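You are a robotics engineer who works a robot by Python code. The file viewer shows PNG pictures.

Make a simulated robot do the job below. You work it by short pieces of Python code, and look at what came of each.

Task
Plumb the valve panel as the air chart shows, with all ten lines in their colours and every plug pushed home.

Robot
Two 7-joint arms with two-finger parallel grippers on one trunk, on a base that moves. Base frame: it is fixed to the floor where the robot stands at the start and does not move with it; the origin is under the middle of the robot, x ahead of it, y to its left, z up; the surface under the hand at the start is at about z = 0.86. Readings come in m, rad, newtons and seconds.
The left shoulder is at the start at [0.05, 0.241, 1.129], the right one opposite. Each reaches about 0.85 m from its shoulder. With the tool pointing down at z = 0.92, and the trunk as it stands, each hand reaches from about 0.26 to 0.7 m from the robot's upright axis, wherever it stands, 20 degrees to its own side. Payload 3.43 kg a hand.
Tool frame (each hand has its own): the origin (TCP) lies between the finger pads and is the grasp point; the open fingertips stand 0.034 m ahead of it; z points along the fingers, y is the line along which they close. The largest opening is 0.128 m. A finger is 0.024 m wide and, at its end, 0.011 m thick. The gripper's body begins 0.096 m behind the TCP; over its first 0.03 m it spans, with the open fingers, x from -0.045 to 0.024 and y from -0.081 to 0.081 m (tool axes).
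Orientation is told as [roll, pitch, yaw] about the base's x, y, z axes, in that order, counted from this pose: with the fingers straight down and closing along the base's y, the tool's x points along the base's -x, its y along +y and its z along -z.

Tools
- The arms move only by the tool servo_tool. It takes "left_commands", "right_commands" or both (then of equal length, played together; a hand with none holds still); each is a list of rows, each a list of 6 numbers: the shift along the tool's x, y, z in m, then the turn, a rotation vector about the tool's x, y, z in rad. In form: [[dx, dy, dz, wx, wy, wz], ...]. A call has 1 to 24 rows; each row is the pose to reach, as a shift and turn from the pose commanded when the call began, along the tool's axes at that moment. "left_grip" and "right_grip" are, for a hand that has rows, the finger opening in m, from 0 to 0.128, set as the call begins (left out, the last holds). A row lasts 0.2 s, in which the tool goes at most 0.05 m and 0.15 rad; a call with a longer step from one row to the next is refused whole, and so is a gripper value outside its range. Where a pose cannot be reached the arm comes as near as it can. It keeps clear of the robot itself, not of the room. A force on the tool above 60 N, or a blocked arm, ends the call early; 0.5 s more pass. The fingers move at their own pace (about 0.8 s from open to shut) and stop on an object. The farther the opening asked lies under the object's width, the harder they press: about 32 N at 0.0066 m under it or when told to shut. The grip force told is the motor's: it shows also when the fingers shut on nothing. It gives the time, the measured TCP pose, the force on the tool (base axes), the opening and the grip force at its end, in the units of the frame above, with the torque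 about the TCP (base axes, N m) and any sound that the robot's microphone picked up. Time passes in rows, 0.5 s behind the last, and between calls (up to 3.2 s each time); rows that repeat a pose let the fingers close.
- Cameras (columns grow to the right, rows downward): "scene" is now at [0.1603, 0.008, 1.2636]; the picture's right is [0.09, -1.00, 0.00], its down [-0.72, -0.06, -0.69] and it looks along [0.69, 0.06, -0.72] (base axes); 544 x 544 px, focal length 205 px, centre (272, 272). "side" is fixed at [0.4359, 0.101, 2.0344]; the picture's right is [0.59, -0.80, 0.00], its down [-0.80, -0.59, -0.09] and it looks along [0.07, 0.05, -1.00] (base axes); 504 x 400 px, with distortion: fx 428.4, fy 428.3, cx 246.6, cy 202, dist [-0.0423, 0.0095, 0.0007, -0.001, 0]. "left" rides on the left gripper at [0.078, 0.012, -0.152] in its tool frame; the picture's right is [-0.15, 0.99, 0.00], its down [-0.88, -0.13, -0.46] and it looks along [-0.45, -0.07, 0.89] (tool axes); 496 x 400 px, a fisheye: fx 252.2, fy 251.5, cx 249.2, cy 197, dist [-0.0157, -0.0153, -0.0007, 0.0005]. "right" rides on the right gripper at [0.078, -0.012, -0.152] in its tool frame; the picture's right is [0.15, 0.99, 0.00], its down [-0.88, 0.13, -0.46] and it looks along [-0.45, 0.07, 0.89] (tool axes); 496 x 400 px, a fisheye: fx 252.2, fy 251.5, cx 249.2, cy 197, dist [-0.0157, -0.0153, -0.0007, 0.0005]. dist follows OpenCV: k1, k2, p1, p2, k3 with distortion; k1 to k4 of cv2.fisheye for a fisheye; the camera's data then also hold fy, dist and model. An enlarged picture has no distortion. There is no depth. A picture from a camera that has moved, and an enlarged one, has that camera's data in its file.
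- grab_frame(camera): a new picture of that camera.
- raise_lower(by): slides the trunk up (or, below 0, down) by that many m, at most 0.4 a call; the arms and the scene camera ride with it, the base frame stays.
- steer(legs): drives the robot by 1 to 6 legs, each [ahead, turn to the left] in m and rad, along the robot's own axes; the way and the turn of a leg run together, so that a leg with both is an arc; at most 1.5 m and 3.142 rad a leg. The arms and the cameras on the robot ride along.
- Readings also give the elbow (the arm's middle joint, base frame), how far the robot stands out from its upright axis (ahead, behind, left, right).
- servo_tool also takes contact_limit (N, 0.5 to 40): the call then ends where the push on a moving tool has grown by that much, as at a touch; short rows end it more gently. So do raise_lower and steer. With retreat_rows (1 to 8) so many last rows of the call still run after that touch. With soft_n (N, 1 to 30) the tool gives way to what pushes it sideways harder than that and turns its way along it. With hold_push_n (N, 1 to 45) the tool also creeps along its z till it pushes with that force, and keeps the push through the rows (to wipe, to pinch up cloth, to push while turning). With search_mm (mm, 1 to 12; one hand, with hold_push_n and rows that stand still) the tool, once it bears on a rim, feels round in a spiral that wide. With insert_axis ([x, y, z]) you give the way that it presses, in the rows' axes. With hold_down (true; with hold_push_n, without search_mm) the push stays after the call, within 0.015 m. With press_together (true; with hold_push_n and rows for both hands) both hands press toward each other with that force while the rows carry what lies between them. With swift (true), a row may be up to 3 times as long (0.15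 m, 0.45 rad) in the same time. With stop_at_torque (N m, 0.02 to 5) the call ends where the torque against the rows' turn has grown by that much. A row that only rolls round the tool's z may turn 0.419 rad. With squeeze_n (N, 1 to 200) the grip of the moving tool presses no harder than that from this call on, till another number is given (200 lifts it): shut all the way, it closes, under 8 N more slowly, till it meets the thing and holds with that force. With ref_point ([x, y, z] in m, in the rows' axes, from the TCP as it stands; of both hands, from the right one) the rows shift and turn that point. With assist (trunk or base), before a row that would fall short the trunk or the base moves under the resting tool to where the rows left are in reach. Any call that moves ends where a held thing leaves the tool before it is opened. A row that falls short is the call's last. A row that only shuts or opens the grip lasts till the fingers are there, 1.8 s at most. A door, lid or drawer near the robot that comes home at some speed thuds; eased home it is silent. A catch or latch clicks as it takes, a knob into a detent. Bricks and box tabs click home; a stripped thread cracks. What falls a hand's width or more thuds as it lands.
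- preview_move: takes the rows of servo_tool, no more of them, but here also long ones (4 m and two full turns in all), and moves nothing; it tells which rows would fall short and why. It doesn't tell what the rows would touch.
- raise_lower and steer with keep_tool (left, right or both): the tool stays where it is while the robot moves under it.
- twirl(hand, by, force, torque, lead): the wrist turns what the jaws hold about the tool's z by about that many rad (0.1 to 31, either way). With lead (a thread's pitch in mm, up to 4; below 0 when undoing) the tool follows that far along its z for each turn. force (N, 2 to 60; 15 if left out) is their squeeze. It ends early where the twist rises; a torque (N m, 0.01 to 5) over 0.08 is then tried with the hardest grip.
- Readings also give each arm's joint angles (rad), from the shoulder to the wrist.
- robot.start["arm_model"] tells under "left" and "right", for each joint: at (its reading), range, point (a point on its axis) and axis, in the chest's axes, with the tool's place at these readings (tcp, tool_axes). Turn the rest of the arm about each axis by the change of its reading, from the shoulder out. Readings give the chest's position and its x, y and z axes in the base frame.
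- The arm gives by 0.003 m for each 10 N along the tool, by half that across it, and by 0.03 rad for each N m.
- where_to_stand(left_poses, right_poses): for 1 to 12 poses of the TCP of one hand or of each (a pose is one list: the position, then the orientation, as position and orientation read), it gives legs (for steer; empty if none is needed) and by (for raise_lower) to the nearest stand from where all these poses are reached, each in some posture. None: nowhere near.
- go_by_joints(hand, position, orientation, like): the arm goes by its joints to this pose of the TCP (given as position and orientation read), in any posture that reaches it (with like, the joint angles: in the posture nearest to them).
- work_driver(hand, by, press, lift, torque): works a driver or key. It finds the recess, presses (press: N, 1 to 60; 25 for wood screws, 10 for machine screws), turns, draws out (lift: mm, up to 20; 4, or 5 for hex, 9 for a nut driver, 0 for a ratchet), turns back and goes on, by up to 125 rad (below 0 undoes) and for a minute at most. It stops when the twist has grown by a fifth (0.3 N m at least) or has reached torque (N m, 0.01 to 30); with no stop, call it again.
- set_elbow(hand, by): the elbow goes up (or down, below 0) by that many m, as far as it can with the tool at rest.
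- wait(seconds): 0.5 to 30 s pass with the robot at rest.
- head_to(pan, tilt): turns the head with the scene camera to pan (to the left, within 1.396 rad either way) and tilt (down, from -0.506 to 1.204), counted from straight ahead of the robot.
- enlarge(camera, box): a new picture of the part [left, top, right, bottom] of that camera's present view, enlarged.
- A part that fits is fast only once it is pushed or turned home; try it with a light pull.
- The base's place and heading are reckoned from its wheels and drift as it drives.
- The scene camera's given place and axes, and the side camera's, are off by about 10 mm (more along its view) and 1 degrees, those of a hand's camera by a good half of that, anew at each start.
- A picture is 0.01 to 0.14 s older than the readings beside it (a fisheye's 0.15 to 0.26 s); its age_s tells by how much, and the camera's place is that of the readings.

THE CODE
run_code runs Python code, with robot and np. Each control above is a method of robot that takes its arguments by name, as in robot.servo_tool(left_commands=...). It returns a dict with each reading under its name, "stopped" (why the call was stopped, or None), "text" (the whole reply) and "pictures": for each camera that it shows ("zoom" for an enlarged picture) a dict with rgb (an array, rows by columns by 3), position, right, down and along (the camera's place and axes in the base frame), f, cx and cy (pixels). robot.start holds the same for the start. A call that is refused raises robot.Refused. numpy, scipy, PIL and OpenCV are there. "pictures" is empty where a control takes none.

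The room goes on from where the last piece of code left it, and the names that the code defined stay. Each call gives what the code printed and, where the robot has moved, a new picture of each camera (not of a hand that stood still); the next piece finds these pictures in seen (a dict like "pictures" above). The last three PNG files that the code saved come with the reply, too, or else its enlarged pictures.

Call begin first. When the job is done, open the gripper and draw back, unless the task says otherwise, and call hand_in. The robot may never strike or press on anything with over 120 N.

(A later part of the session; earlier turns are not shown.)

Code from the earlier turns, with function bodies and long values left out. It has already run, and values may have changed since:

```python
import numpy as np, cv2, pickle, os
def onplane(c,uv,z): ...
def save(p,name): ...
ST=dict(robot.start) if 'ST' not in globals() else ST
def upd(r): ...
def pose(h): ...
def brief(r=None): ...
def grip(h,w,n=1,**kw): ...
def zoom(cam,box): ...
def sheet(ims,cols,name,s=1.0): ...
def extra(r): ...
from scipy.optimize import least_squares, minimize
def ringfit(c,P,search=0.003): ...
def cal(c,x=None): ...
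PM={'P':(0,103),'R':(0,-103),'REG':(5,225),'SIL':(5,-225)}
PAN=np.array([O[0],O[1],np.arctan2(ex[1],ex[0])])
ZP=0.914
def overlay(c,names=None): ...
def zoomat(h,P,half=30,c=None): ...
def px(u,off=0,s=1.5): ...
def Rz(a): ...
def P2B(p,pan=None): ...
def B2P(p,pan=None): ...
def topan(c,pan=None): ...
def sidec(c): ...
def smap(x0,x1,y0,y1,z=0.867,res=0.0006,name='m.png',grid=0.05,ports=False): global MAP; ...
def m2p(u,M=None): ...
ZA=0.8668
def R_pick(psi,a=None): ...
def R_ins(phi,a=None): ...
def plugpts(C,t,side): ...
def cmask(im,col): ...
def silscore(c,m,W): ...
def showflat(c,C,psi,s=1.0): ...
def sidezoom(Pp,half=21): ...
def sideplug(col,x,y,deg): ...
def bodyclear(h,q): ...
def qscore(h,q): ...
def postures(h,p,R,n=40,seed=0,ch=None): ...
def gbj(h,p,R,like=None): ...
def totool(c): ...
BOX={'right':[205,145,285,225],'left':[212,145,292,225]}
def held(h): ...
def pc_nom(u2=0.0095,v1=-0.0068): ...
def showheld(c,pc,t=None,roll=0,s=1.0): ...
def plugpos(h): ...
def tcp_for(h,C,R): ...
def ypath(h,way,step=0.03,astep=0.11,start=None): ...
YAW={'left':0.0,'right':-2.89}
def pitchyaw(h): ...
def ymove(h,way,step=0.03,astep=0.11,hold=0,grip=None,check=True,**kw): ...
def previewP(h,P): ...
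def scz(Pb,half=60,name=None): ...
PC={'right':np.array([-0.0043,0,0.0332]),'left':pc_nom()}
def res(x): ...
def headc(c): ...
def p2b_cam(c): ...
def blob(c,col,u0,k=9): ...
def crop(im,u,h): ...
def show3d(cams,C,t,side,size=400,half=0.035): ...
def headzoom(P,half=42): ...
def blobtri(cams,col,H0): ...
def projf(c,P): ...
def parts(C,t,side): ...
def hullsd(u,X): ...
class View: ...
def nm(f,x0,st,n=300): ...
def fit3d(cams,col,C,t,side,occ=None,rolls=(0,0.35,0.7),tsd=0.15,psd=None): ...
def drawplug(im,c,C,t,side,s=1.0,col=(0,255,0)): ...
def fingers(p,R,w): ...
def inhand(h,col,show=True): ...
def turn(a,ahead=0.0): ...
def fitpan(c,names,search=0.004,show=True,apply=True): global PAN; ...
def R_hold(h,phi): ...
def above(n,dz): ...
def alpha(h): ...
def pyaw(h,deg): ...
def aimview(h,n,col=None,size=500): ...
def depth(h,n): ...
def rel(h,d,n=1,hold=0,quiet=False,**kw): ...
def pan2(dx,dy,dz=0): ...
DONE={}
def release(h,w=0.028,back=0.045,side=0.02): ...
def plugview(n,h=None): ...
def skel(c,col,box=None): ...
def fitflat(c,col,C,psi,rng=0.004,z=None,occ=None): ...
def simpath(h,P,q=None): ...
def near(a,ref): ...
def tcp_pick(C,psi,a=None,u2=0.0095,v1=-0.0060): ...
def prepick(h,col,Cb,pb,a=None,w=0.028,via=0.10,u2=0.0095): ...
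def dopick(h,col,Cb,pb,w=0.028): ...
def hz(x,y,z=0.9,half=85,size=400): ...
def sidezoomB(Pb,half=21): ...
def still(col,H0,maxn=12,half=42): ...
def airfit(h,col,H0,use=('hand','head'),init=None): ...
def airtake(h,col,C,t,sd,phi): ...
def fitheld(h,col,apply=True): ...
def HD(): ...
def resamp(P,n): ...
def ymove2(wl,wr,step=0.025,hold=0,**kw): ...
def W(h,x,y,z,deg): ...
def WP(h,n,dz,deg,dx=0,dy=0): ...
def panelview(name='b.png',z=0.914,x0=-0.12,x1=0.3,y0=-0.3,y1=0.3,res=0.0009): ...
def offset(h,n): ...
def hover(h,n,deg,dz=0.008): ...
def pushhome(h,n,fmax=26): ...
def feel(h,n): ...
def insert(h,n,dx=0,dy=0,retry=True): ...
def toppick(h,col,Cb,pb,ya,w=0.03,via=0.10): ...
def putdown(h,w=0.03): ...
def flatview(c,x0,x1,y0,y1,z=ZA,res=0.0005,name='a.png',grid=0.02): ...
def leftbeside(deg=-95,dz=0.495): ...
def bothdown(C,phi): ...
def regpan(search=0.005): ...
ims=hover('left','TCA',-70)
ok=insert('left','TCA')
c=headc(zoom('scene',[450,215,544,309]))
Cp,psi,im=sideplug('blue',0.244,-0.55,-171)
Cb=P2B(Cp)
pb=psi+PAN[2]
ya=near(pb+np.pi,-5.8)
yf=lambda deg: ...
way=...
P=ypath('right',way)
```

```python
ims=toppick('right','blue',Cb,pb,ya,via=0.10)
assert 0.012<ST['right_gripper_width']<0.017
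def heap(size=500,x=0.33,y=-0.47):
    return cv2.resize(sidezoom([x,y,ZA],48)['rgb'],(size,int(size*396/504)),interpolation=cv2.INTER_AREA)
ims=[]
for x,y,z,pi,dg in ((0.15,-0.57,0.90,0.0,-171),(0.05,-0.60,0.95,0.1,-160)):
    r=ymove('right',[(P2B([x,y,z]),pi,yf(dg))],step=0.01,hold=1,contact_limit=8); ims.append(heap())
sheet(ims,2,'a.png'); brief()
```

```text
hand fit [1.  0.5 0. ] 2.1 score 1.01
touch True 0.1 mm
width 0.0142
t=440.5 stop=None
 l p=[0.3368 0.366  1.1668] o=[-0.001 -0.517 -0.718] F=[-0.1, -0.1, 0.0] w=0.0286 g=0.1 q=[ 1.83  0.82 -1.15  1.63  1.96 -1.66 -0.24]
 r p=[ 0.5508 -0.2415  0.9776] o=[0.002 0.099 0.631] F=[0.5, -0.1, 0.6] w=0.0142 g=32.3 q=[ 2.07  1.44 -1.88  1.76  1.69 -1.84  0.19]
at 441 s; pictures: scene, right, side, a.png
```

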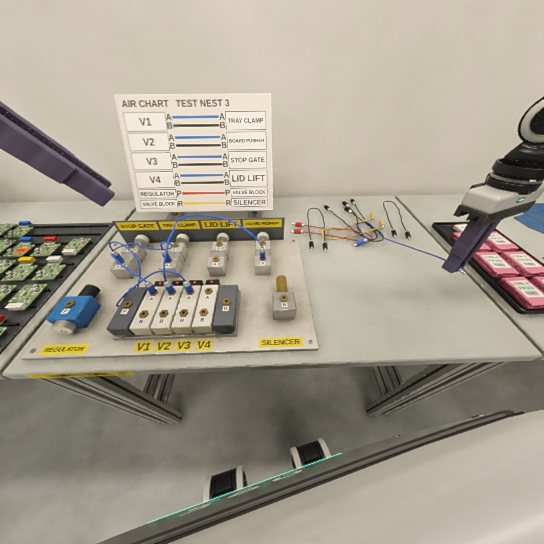

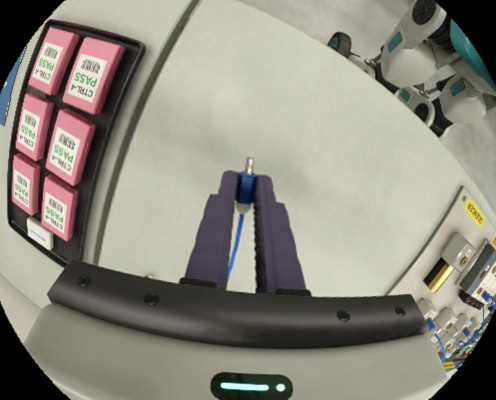

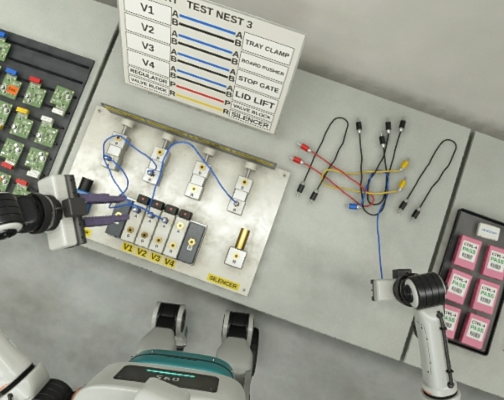

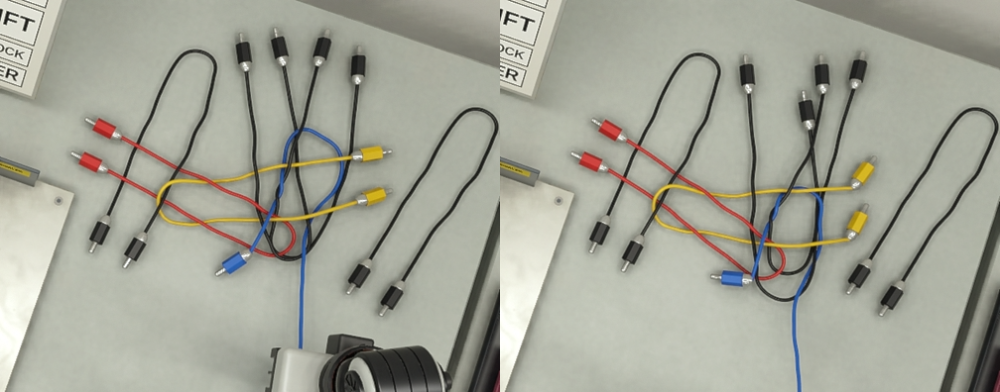

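```python
def heap2(x=0.31,y=-0.51,half=25,size=500):
    return cv2.resize(sidezoom([x,y,ZA],half)['rgb'],(size,int(size*396/504)),interpolation=cv2.INTER_AREA)
ims=[heap2()]; im2=[]
for x,y,z,pi,dg in ((0.07,-0.61,1.06,0.45,-130),(0.10,-0.61,1.16,0.85,-85)):
    r=ymove('right',[(P2B([x,y,z]),pi,yf(dg))],step=0.01,hold=1,contact_limit=8); ims.append(heap2()); im2.append(hz(0.3,-0.5,0.9,55,500))
sheet(ims,3,'a.png'); sheet(im2,2,'b.png'); brief()
```

```text
t=449.7 stop=None
 l p=[0.3368 0.366  1.1668] o=[-0.001 -0.517 -0.718] F=[-0.4, -0.3, 0.1] w=0.0286 g=0.0 q=[ 1.83  0.82 -1.15  1.63  1.96 -1.66 -0.24]
 r p=[ 0.5913 -0.2196  1.1788] o=[0.003 0.85  1.946] F=[0.6, 0.5, -0.8] w=0.0142 g=31.7 q=[ 2.68  0.73 -2.52  1.68  1.59 -1.99 -1.04]
at 450 s; pictures: scene, right, side, a.png, b.png
```

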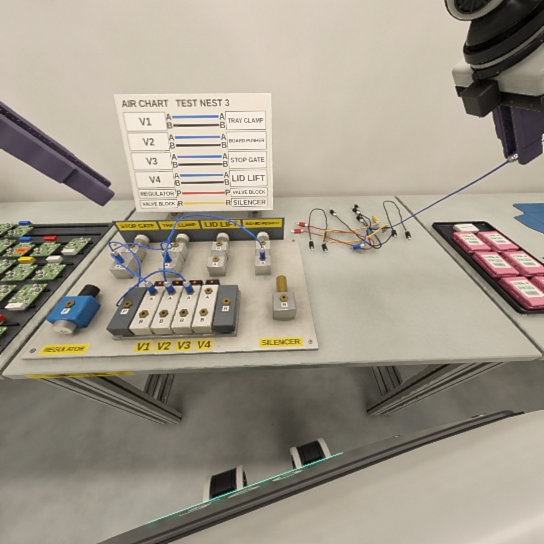

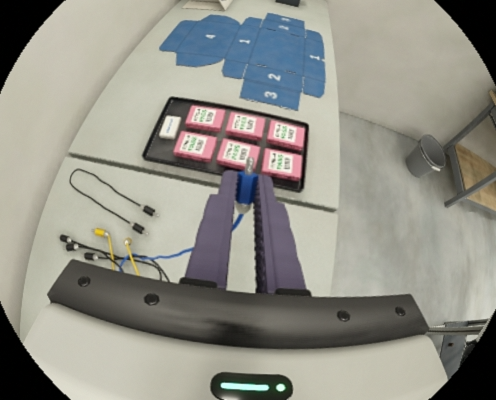

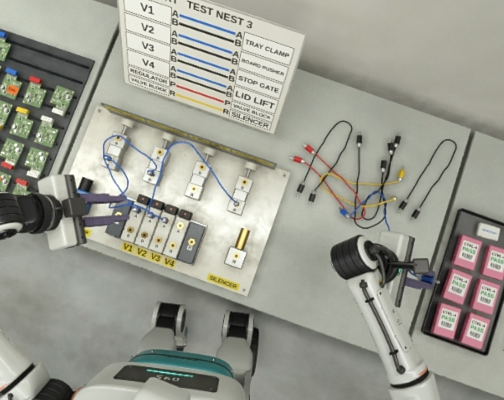

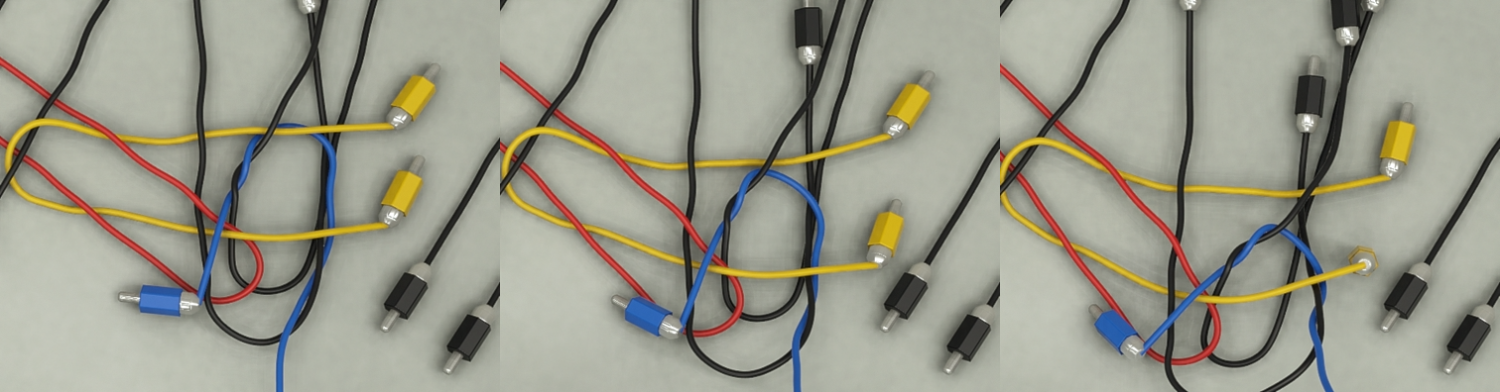

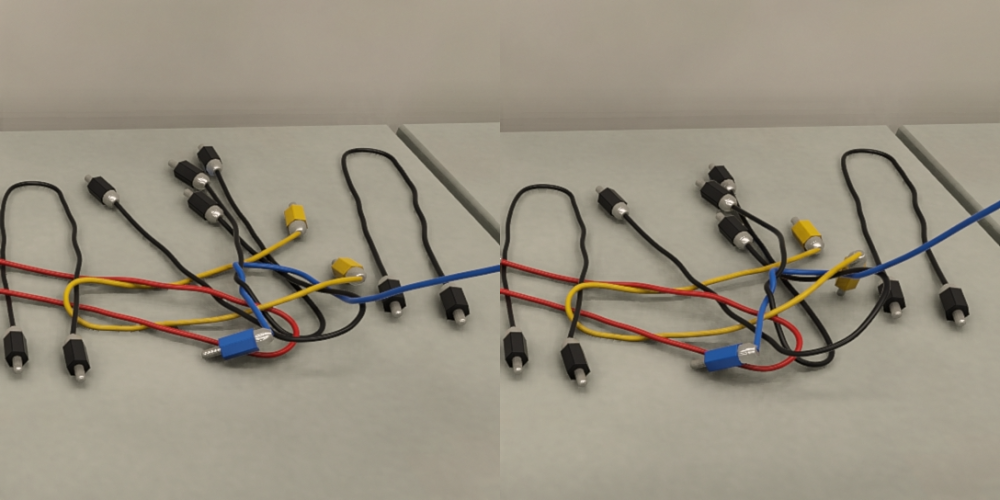

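```python
ims=[]; im2=[]
for x,y,z,pi,dg in ((0.20,-0.57,1.24,1.15,-30),(0.20,-0.54,1.30,1.35,0),(0.19,-0.52,1.36,1.5,15)):
    r=ymove('right',[(P2B([x,y,z]),pi,yf(dg))],step=0.01,hold=3,contact_limit=8); im2.append(hz(0.26,-0.5,0.94,55,500))
sheet(im2,3,'b.png'); brief()
```

```text
t=462.1 stop=None
 l p=[0.337  0.3661 1.1667] o=[-0.001 -0.517 -0.718] F=[-0.7, 0.0, 0.7] w=0.0286 g=0.1 q=[ 1.83  0.81 -1.15  1.62  1.96 -1.66 -0.24]
 r p=[ 0.6365 -0.1411  1.3619] o=[-0.053  1.499 -2.651] F=[0.0, -0.2, -1.7] w=0.0142 g=32.4 q=[ 2.68  1.51 -1.83  1.95  1.32 -0.97 -2.63]
at 462 s; pictures: scene, right, side, b.png
```

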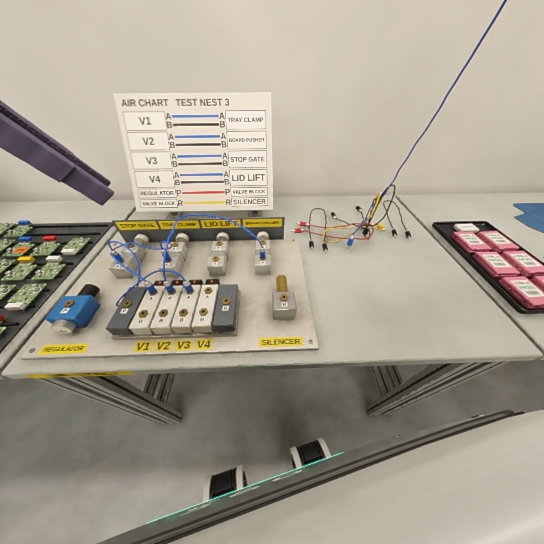

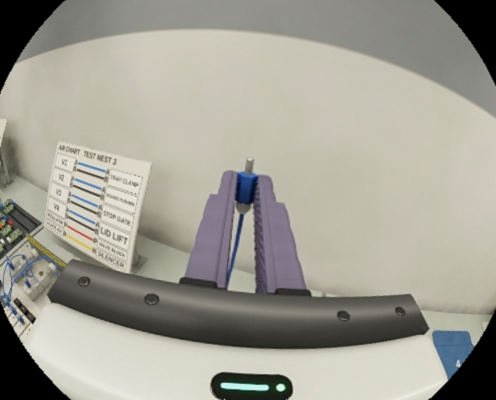

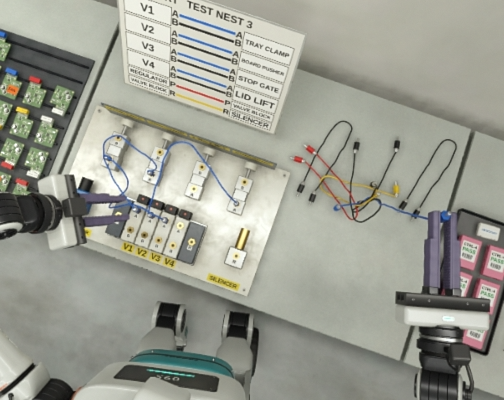

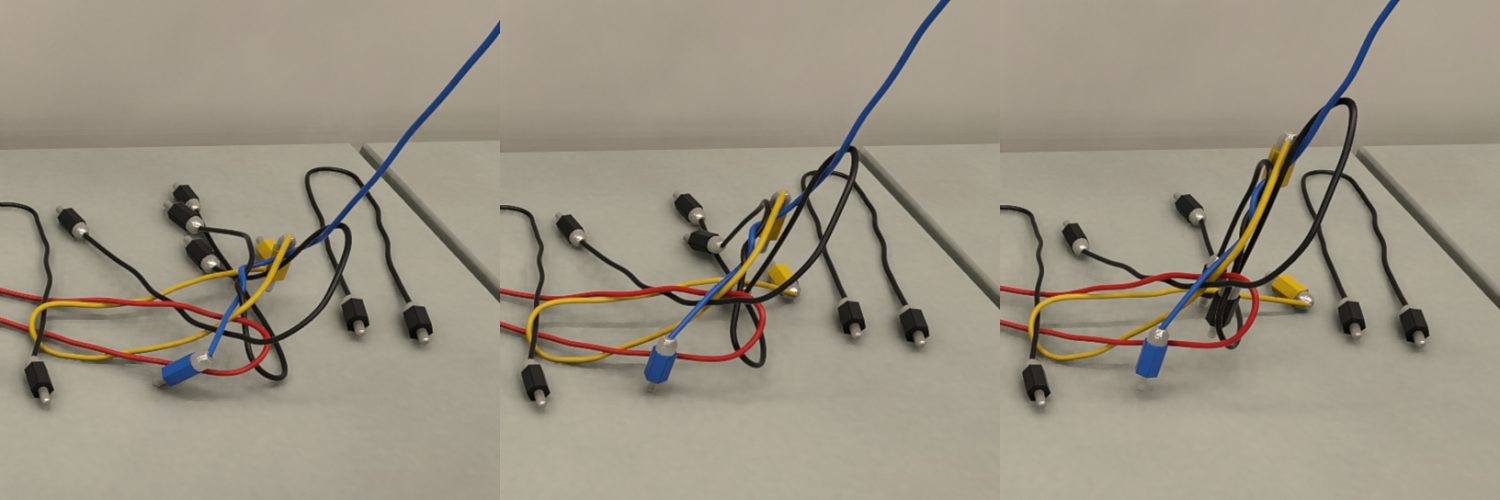

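```python
upd(robot.wait(seconds=2)); print(ST['right_wrist_force'])
a=zoom('scene',[340,170,420,255]); b=sidezoom([0.25,-0.5,0.92],21)
sheet([cv2.resize(a['rgb'],None,fx=1.5,fy=1.5,interpolation=cv2.INTER_CUBIC),cv2.resize(b['rgb'],None,fx=1.8,fy=1.8,interpolation=cv2.INTER_CUBIC)],2,'a.png')
```

```text
[-1.1, 0.0, -0.7]
at 465 s; pictures: scene, side, a.png
```

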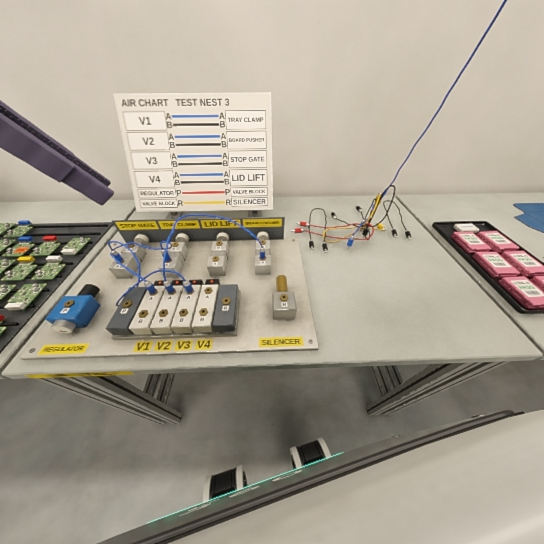

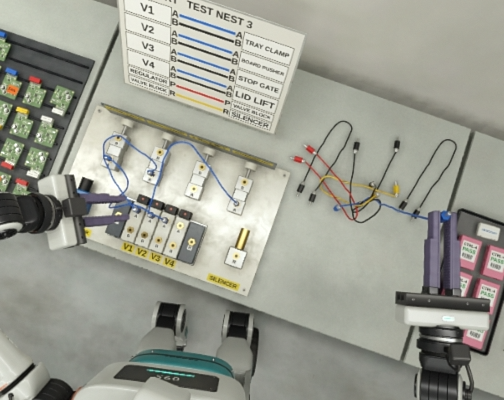

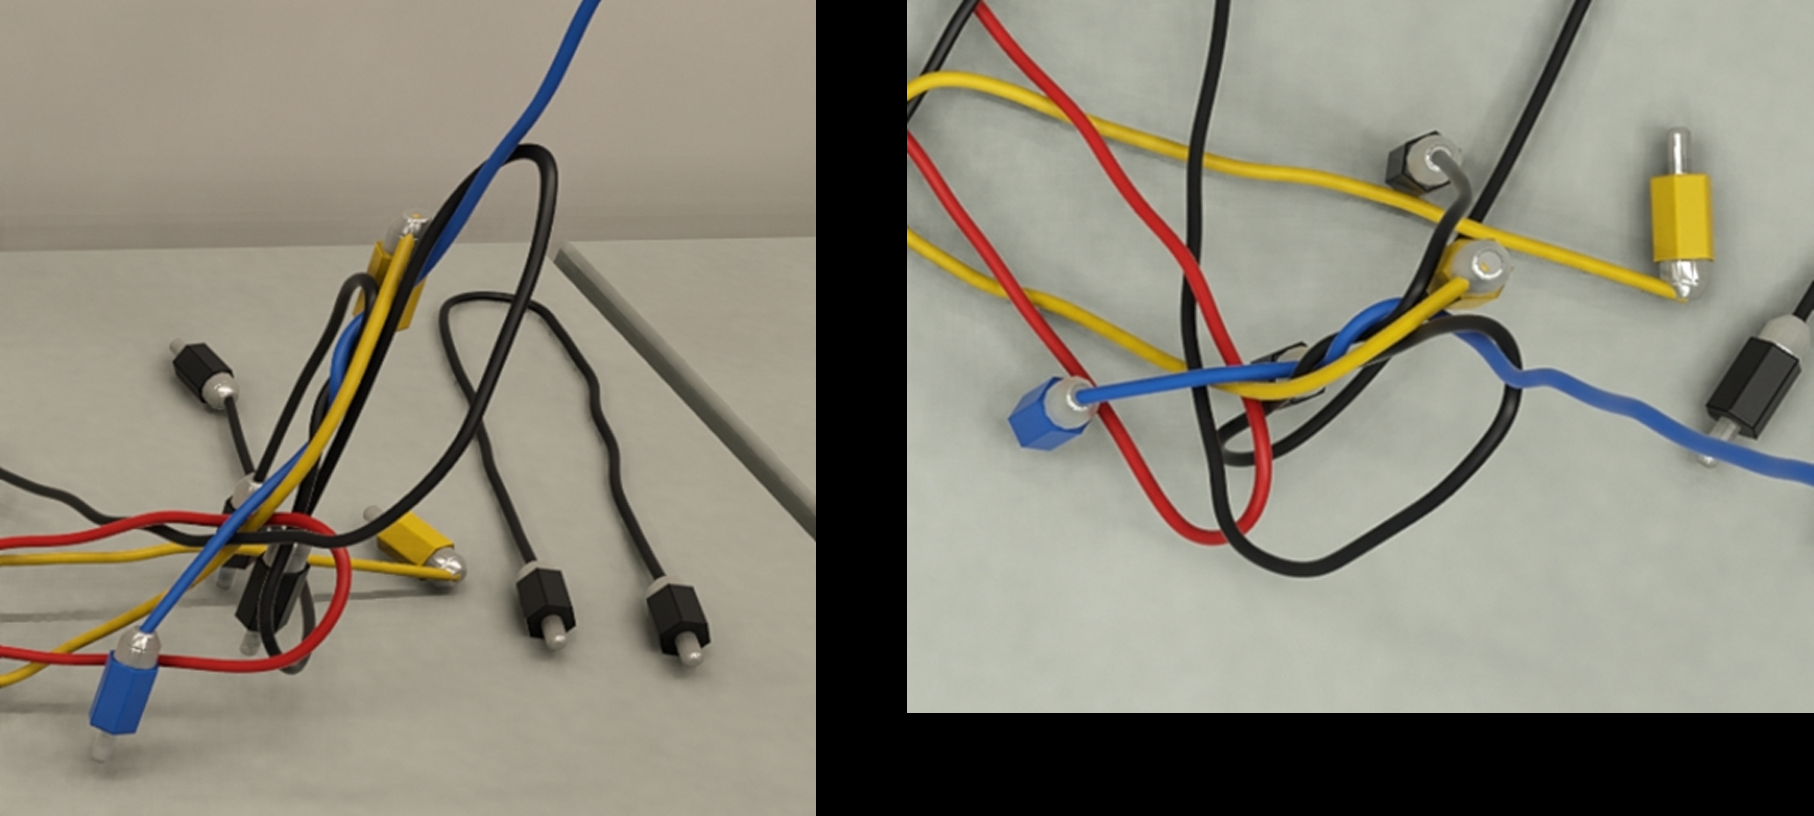

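```python
def jiggle(h,v,n=10,drift=np.zeros(3),swift=False):
    R=pose(h)[1]; rows=[]
    for k in range(n):
        rows.append([float(x) for x in np.r_[R.T@(np.array(v)+drift*(2*k+1)/(2*n)),0,0,0]]); rows.append([float(x) for x in np.r_[R.T@(drift*(2*k+2)/(2*n)),0,0,0]])
    rows+=[rows[-1]]*2
    r=upd(robot.servo_tool(**{h+'_commands':rows},**({'swift':True} if swift else {}))); extra(r); return r
ims=[]
jiggle('right',[0,0,-0.045]); upd(robot.wait(seconds=1)); ims.append(hz(0.24,-0.5,0.96,55,500))
jiggle('right',[0,0,-0.07],swift=True); upd(robot.wait(seconds=1)); ims.append(hz(0.24,-0.5,0.96,55,500))
sheet(ims,2,'a.png'); brief()
```

```text
t=476.5 stop=None
 l p=[0.337  0.3661 1.1667] o=[-0.001 -0.517 -0.718] F=[-0.5, -0.1, -0.2] w=0.0286 g=0.1 q=[ 1.81  0.82 -1.15  1.64  1.96 -1.65 -0.24]
 r p=[ 0.6348 -0.1411  1.3629] o=[ 0.009  1.5   -2.589] F=[0.3, -0.2, -0.6] w=0.0142 g=32.4 q=[ 2.06  1.53 -1.2   1.98  1.29 -0.99 -2.63]
at 476 s; pictures: scene, right, side, a.png
```

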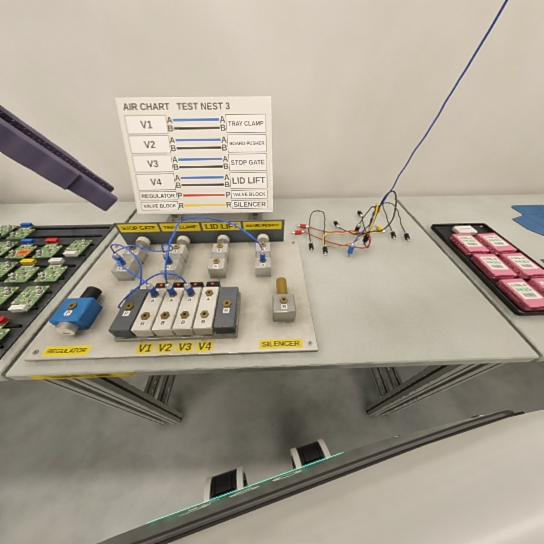

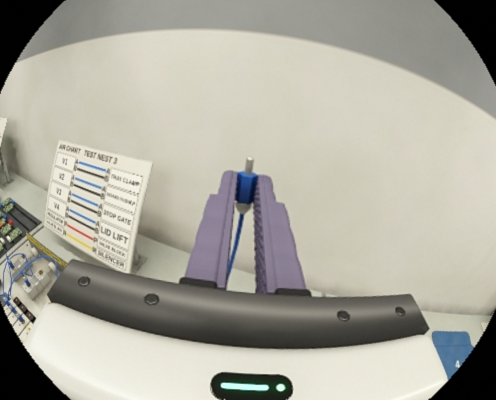

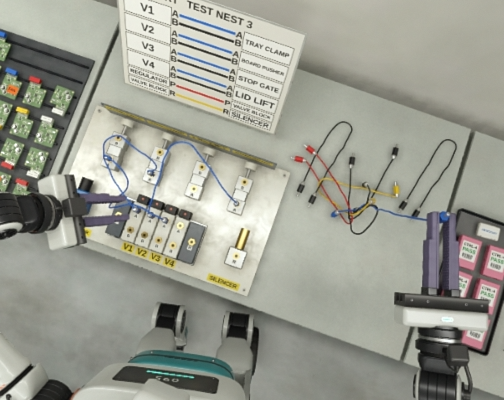

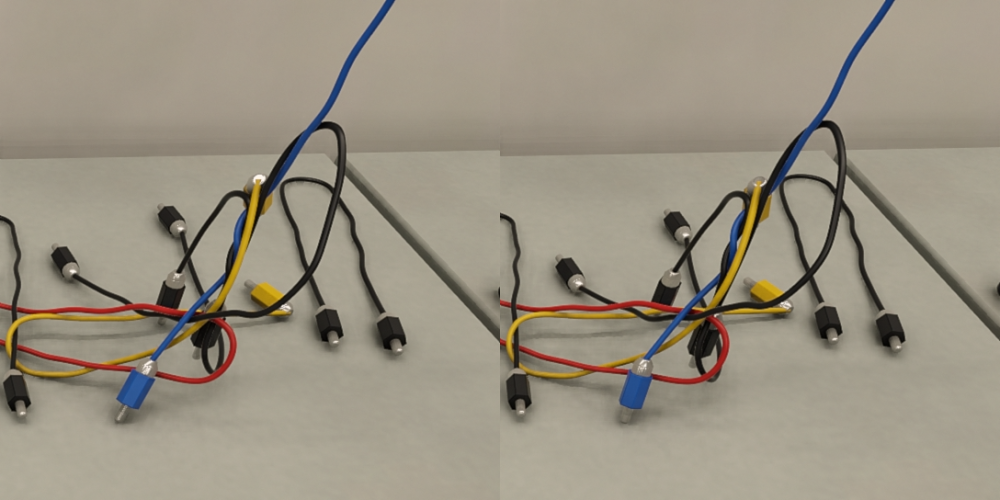

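```python
r=ymove('right',[(P2B([0.03,-0.47,1.36]),1.5,yf(15))],step=0.008,hold=3,contact_limit=8)
turn(-0.45); upd(robot.head_to(pan=0.0,tilt=0.81)); regpan(0.006)
upd(robot.wait(seconds=1))
smap(-0.12,0.5,-0.74,-0.26,name='b.png',res=0.0007); save(hz(0.15,-0.48,0.95,60,600),'a.png'); brief()
```

```text
base [-0.0026, -0.005, 0.057] in panel [-0.4122 -0.2178  0.    ] -12.9 None
panel shift [-1.7  1.6  4.8] resid mm [0.1 0.  0.  0.  0.  0.1 0.  0.1 0.1 0.1 0.  0.1]
t=488.0 stop=None
 l p=[0.4626 0.1848 1.1678] o=[ 0.    -0.516 -1.162] F=[-0.2, -0.2, 1.1] w=0.0286 g=0.1 q=[ 1.81  0.82 -1.15  1.64  1.95 -1.65 -0.24]
 r p=[ 0.367  -0.3276  1.3609] o=[ 0.004  1.501 -3.046] F=[-0.2, -0.6, -0.5] w=0.0142 g=32.6 q=[ 2.22  1.59 -0.92  2.37  1.47 -1.4  -2.36]
at 488 s; pictures: scene, right, left, side, b.png, a.png
```

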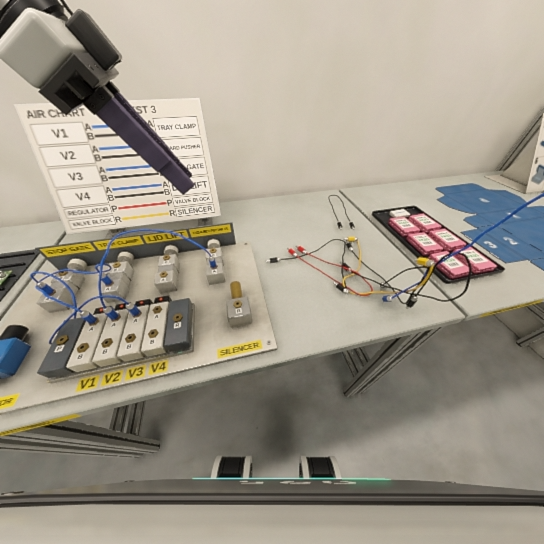

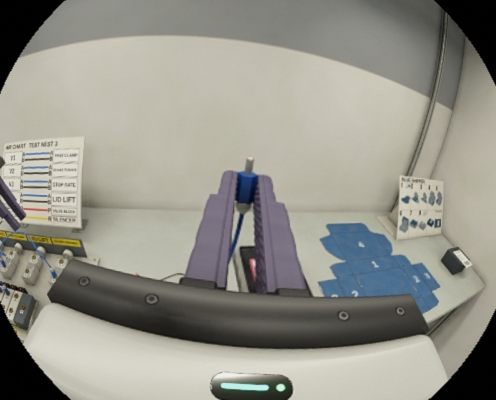

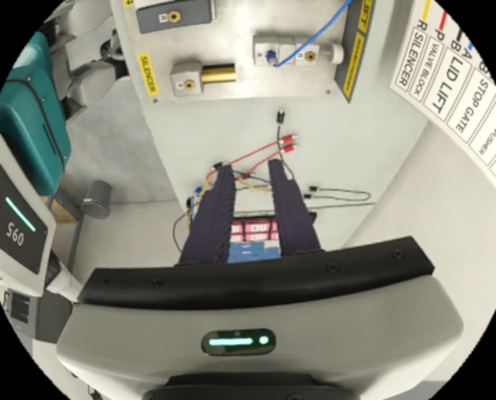

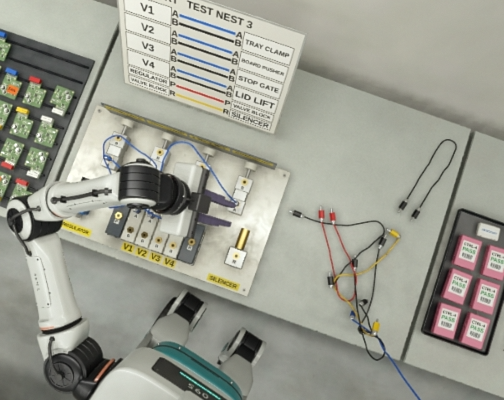

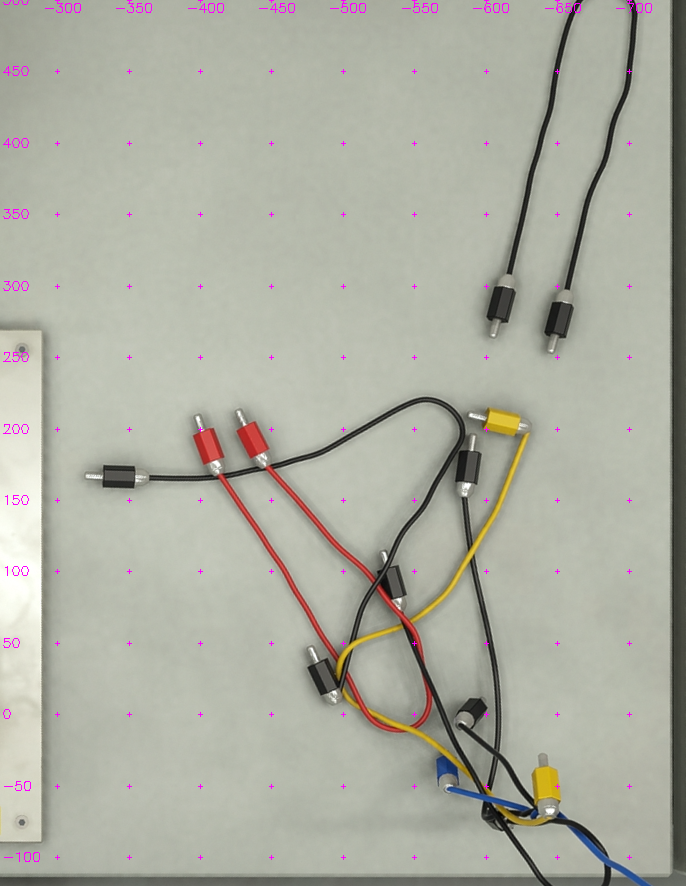

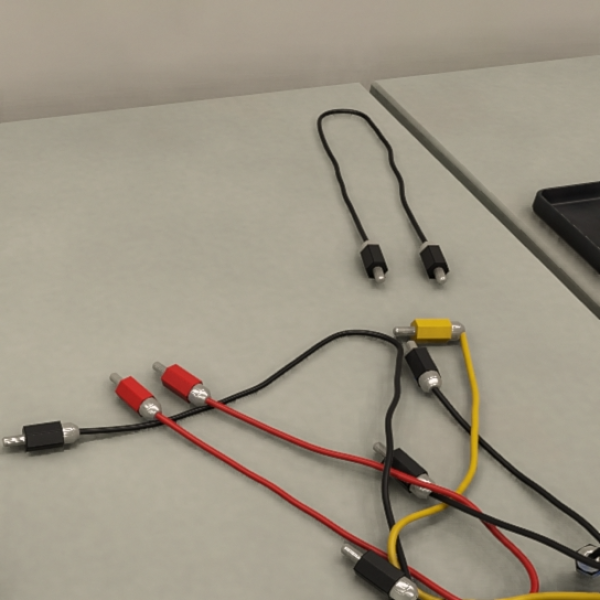

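```python
print(B2P(plugpos('right')),pitchyaw('right'),YAW)
r=ymove('right',[(P2B([-0.03,-0.60,1.35]),1.5,YAW['right']-0.3)],step=0.008,hold=1,contact_limit=8)
def RB(x,y,z):
    b=ST['robot x, y, heading']; return Rz(b[2])@np.array([x,y,z])+[b[0],b[1],0]
ymove('left',[(RB(0.40,0.45,1.12),-0.3,HD()-0.6)])
def turnkeep(a,h):
    r=upd(robot.steer(legs=[[0.0,float(a)]],keep_tool=h)); extra(r)
    o='left' if h=='right' else 'right'; YAW[o]+=a
    print('base',ST['robot x, y, heading'],np.degrees(HD()-PAN[2]).round(1),r['stopped']); return r
turnkeep(-0.8,'right'); brief(); print(B2P(plugpos('right')))
```

```text
[-0.1222 -0.6371  1.359 ] (np.float64(1.5010005592651043), np.float64(-3.04999026100369)) {'left': np.float64(-1.1758215475362281), 'right': np.float64(-3.047854965974261)}
base [-0.0011, 0.0031, -0.735] -58.5 None
t=502.5 stop=None
 l p=[0.5912 0.0728 1.1474] o=[ 0.001 -0.296 -1.337] F=[0.0, 0.2, 0.0] w=0.0286 g=0.1 q=[ 1.82  1.4  -1.08  1.66  1.8  -2.02 -0.22]
 r p=[ 0.4464 -0.2523  1.3517] o=[0.018 1.5   2.959] F=[-0.4, -0.4, -0.7] w=0.0142 g=32.1 q=[ 1.98  0.22 -1.23  1.81  0.7  -1.24 -1.9 ]
[-0.0274 -0.5947  1.3498]
at 503 s; pictures: scene, right, left, side
```

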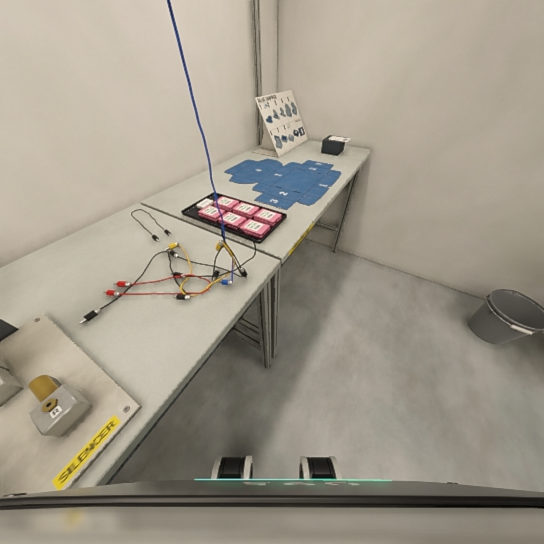

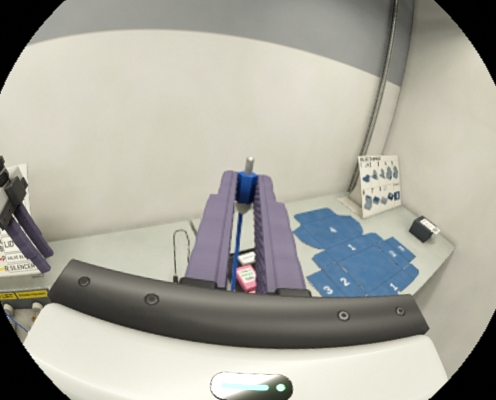

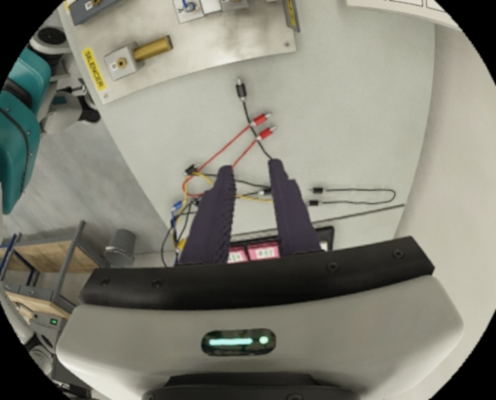

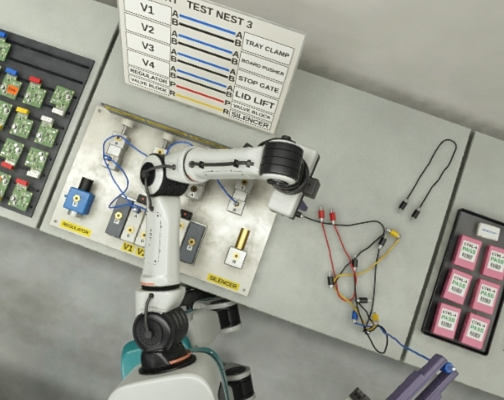

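```python
upd(robot.head_to(pan=1.0,tilt=0.81)); 
c=headzoom(P2B([0.08,0,0.914]),95); fitpan(c,[n for n in PM if n not in DONE],0.01); fitpan(c,[n for n in PM if n not in DONE],0.002)
upd(robot.head_to(pan=0.3,tilt=0.7))
smap(-0.14,0.25,-0.72,-0.44,name='b.png',res=0.0005); save(hz(0.03,-0.58,0.93,55,700),'a.png')
```

```text
panel shift [ 2.3 -2.8 11.6] resid mm [ 2.   2.8  9.4  9.6  9.9 12.4  8.2  0.9  7.9  9.5  1.7 10.9  6. ]
panel shift [-0.1  0.  -2.6] resid mm [2.1 1.8 0.2 1.9 1.2 1.5 1.5 0.9 8.1 0.5 2.1 2.2 1.2]
at 506 s; pictures: scene, side, b.png, a.png
```

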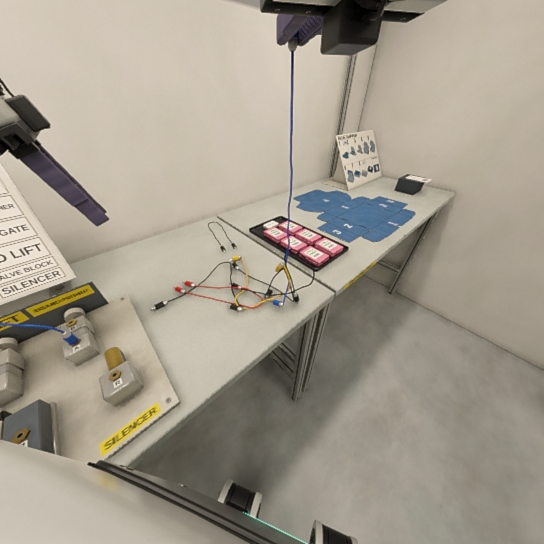

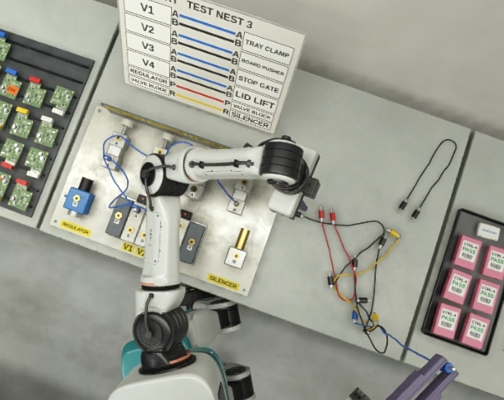

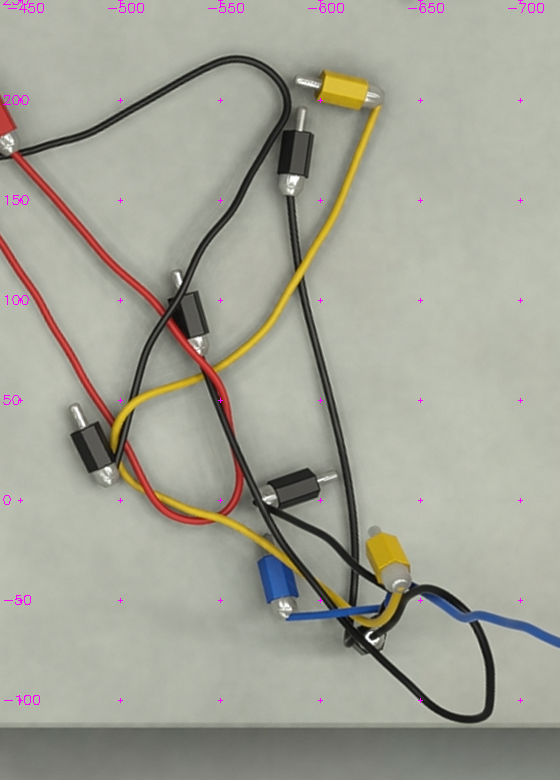

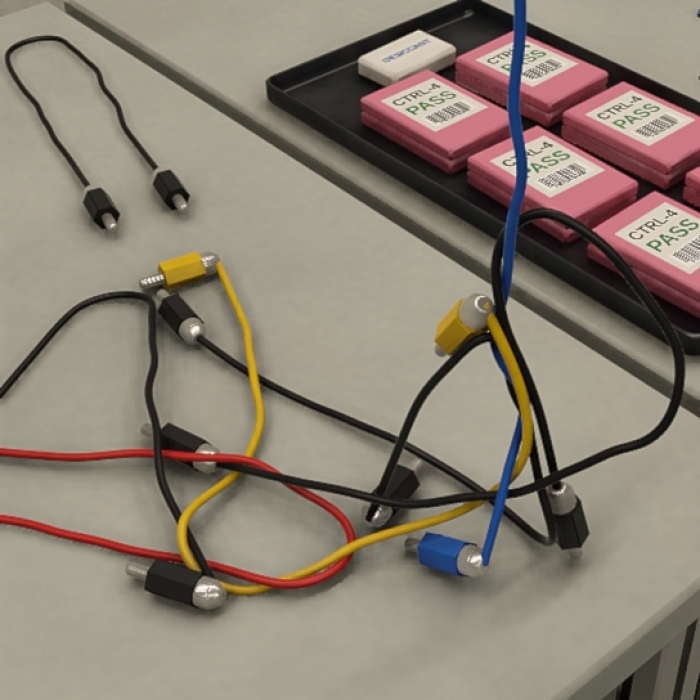

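```python
a=cal(zoom('left',[80,0,280,110])); b=headc(zoom('scene',[0,290,170,460]))
sheet([overlay(a),overlay(b),overlay(c)],3,'a.png'); print(PAN)
```

```text
[0.3332 0.3177 0.2957]
at 506 s; pictures: a.png
```

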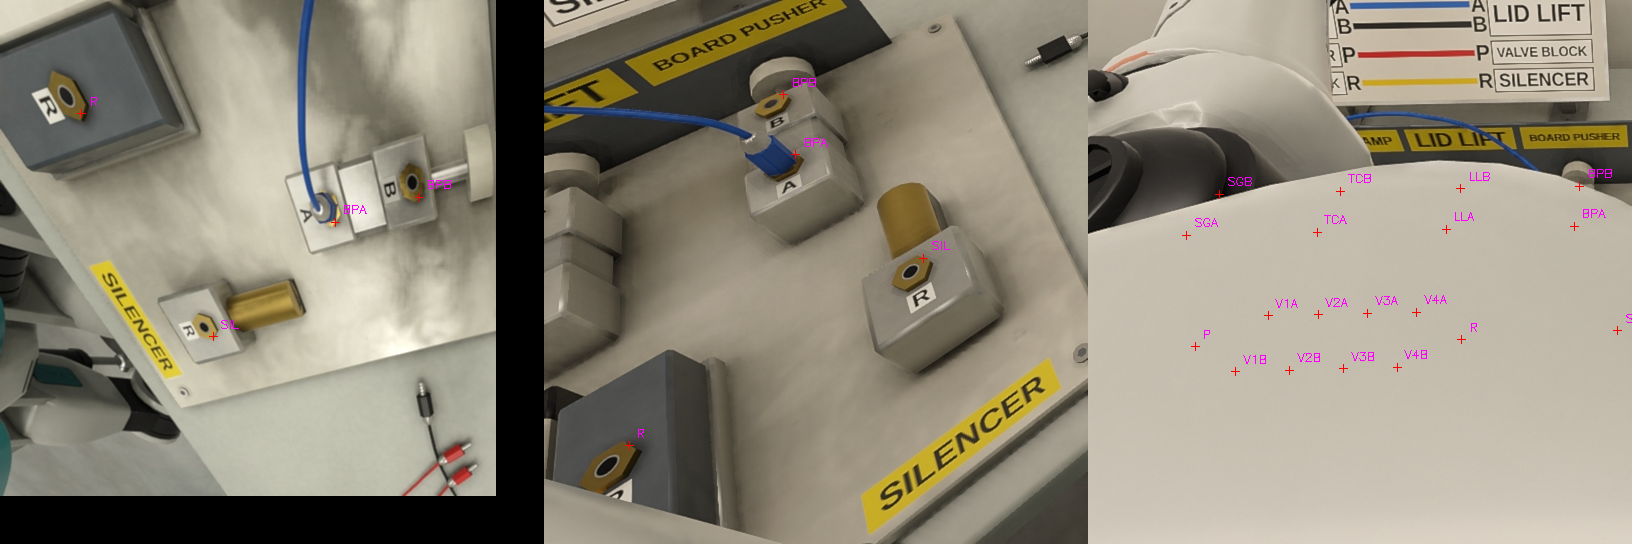

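```python
def manpan(c,d):
    global PAN
    A=np.array([PM[n] for n in d])/1000; B=np.array([ringfit(c,onplane(c,u,ZP)[0],0.0012)[0][:2] for u in d.values()])
    s=least_squares(lambda x:(A@Rz(x[2])[:2,:2].T+x[:2]-B).ravel(),PAN); print('shift',((s.x-PAN)*1000).round(1),'resid',(s.fun*1000).round(1)); PAN=s.x
manpan(b,dict(R=(610-544,466),SIL=(910-544,271),BPB=(771-544,104)))
fitpan(a,['R','SIL','BPB'],0.003,apply=False)
PC['left']=np.array([0,0,0.032]); X=P2B([0.112,-0.589,0.862]); ya=near(PAN[2]+np.pi+np.radians(-8),YAW['left']-0.5); print(ya,YAW)
r=ymove('left',[(X+pan2(50,60,150),0,ya),(X+[0,0,0.04],0,ya)],grip=0.042,hold=1); brief()
c=zoomat('left',X,60); flatview(c,0.04,0.18,-0.66,-0.52,z=0.863,res=0.0004); print(B2P(plugpos('left')))
```

```text
shift [-5.5  6.   0.9] resid [ 0.1 -0.   0.   0.1 -0.1 -0. ]
panel shift [0.1 0.1 0.6] resid mm [0.1 0.1 0. ]
-2.984559994946523 {'left': -1.343, 'right': np.float64(-3.347854965974261)}
t=510.5 stop=None
 l p=[ 0.6083 -0.207   0.9344] o=[-0.001  0.001 -2.984] F=[-0.8, 0.0, -0.1] w=0.0414 g=0.1 q=[ 1.6   0.57 -1.54  1.1   1.57 -1.62 -1.71]
 r p=[ 0.4462 -0.2523  1.3518] o=[0.018 1.501 2.959] F=[0.3, -0.2, 0.5] w=0.0142 g=31.9 q=[ 1.98  0.22 -1.24  1.82  0.69 -1.24 -1.9 ]
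[ 0.1132 -0.5895  0.9024]
at 510 s; pictures: scene, left, side, a.png
```

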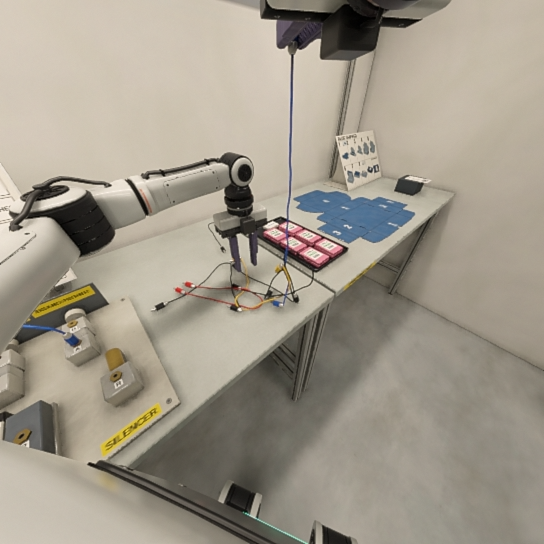

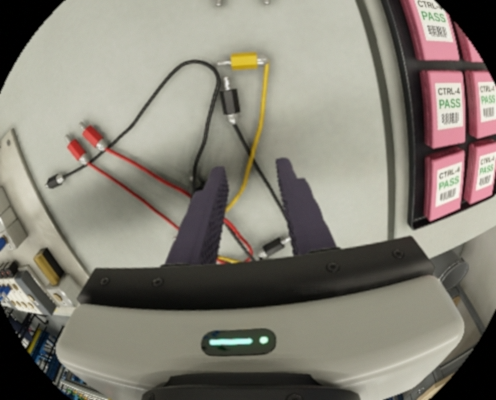

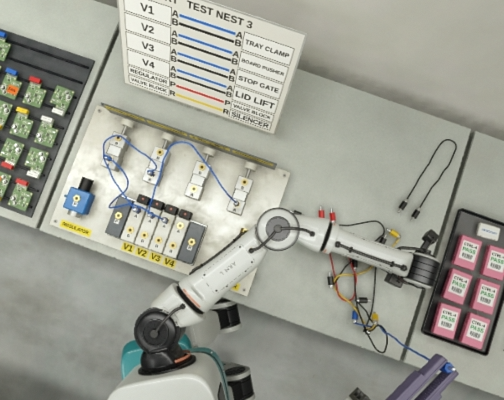

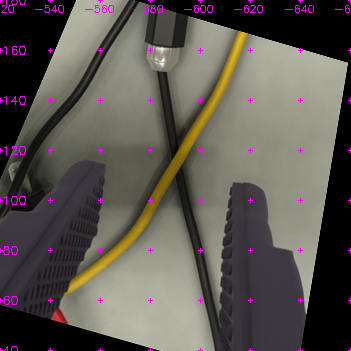

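```python
r=rel('left',pan2(1,-1,-30),4); r=rel('left',[0,0,-0.016],16,quiet=True,contact_limit=2.5); print(bool(r['stopped']),pose('left')[0])
rel('left',[0,0,0.0005],1); grip('left',0.0,8,squeeze_n=14); print(ST['left_gripper_width'],ST['left_grip_force'])
ims=[cv2.resize(zoom('left',BOX['left'])['rgb'],(500,500))]
for x,y,dg in ((0.19,-0.53,10),(0.27,-0.45,30)):
    r=ymove('left',[(P2B([x,y,0.875]),0,near(PAN[2]+np.pi+np.radians(dg),YAW['left']))],step=0.008,hold=2,contact_limit=6); ims.append(hz(0.06,-0.55,0.95,70,500)); print(ST['left_wrist_force'],ST['right_wrist_force'])
    if r is None or r['stopped']: break
sheet(ims,3,'a.png')
```

```text
True [ 0.6081 -0.2082  0.8933]
0.0038 13.7
[-0.5, -0.4, 0.4] [0.3, -0.3, -0.6]
[-0.7, -0.2, -0.1] [0.2, -0.1, -0.9]
at 529 s; pictures: scene, left, side, a.png
```

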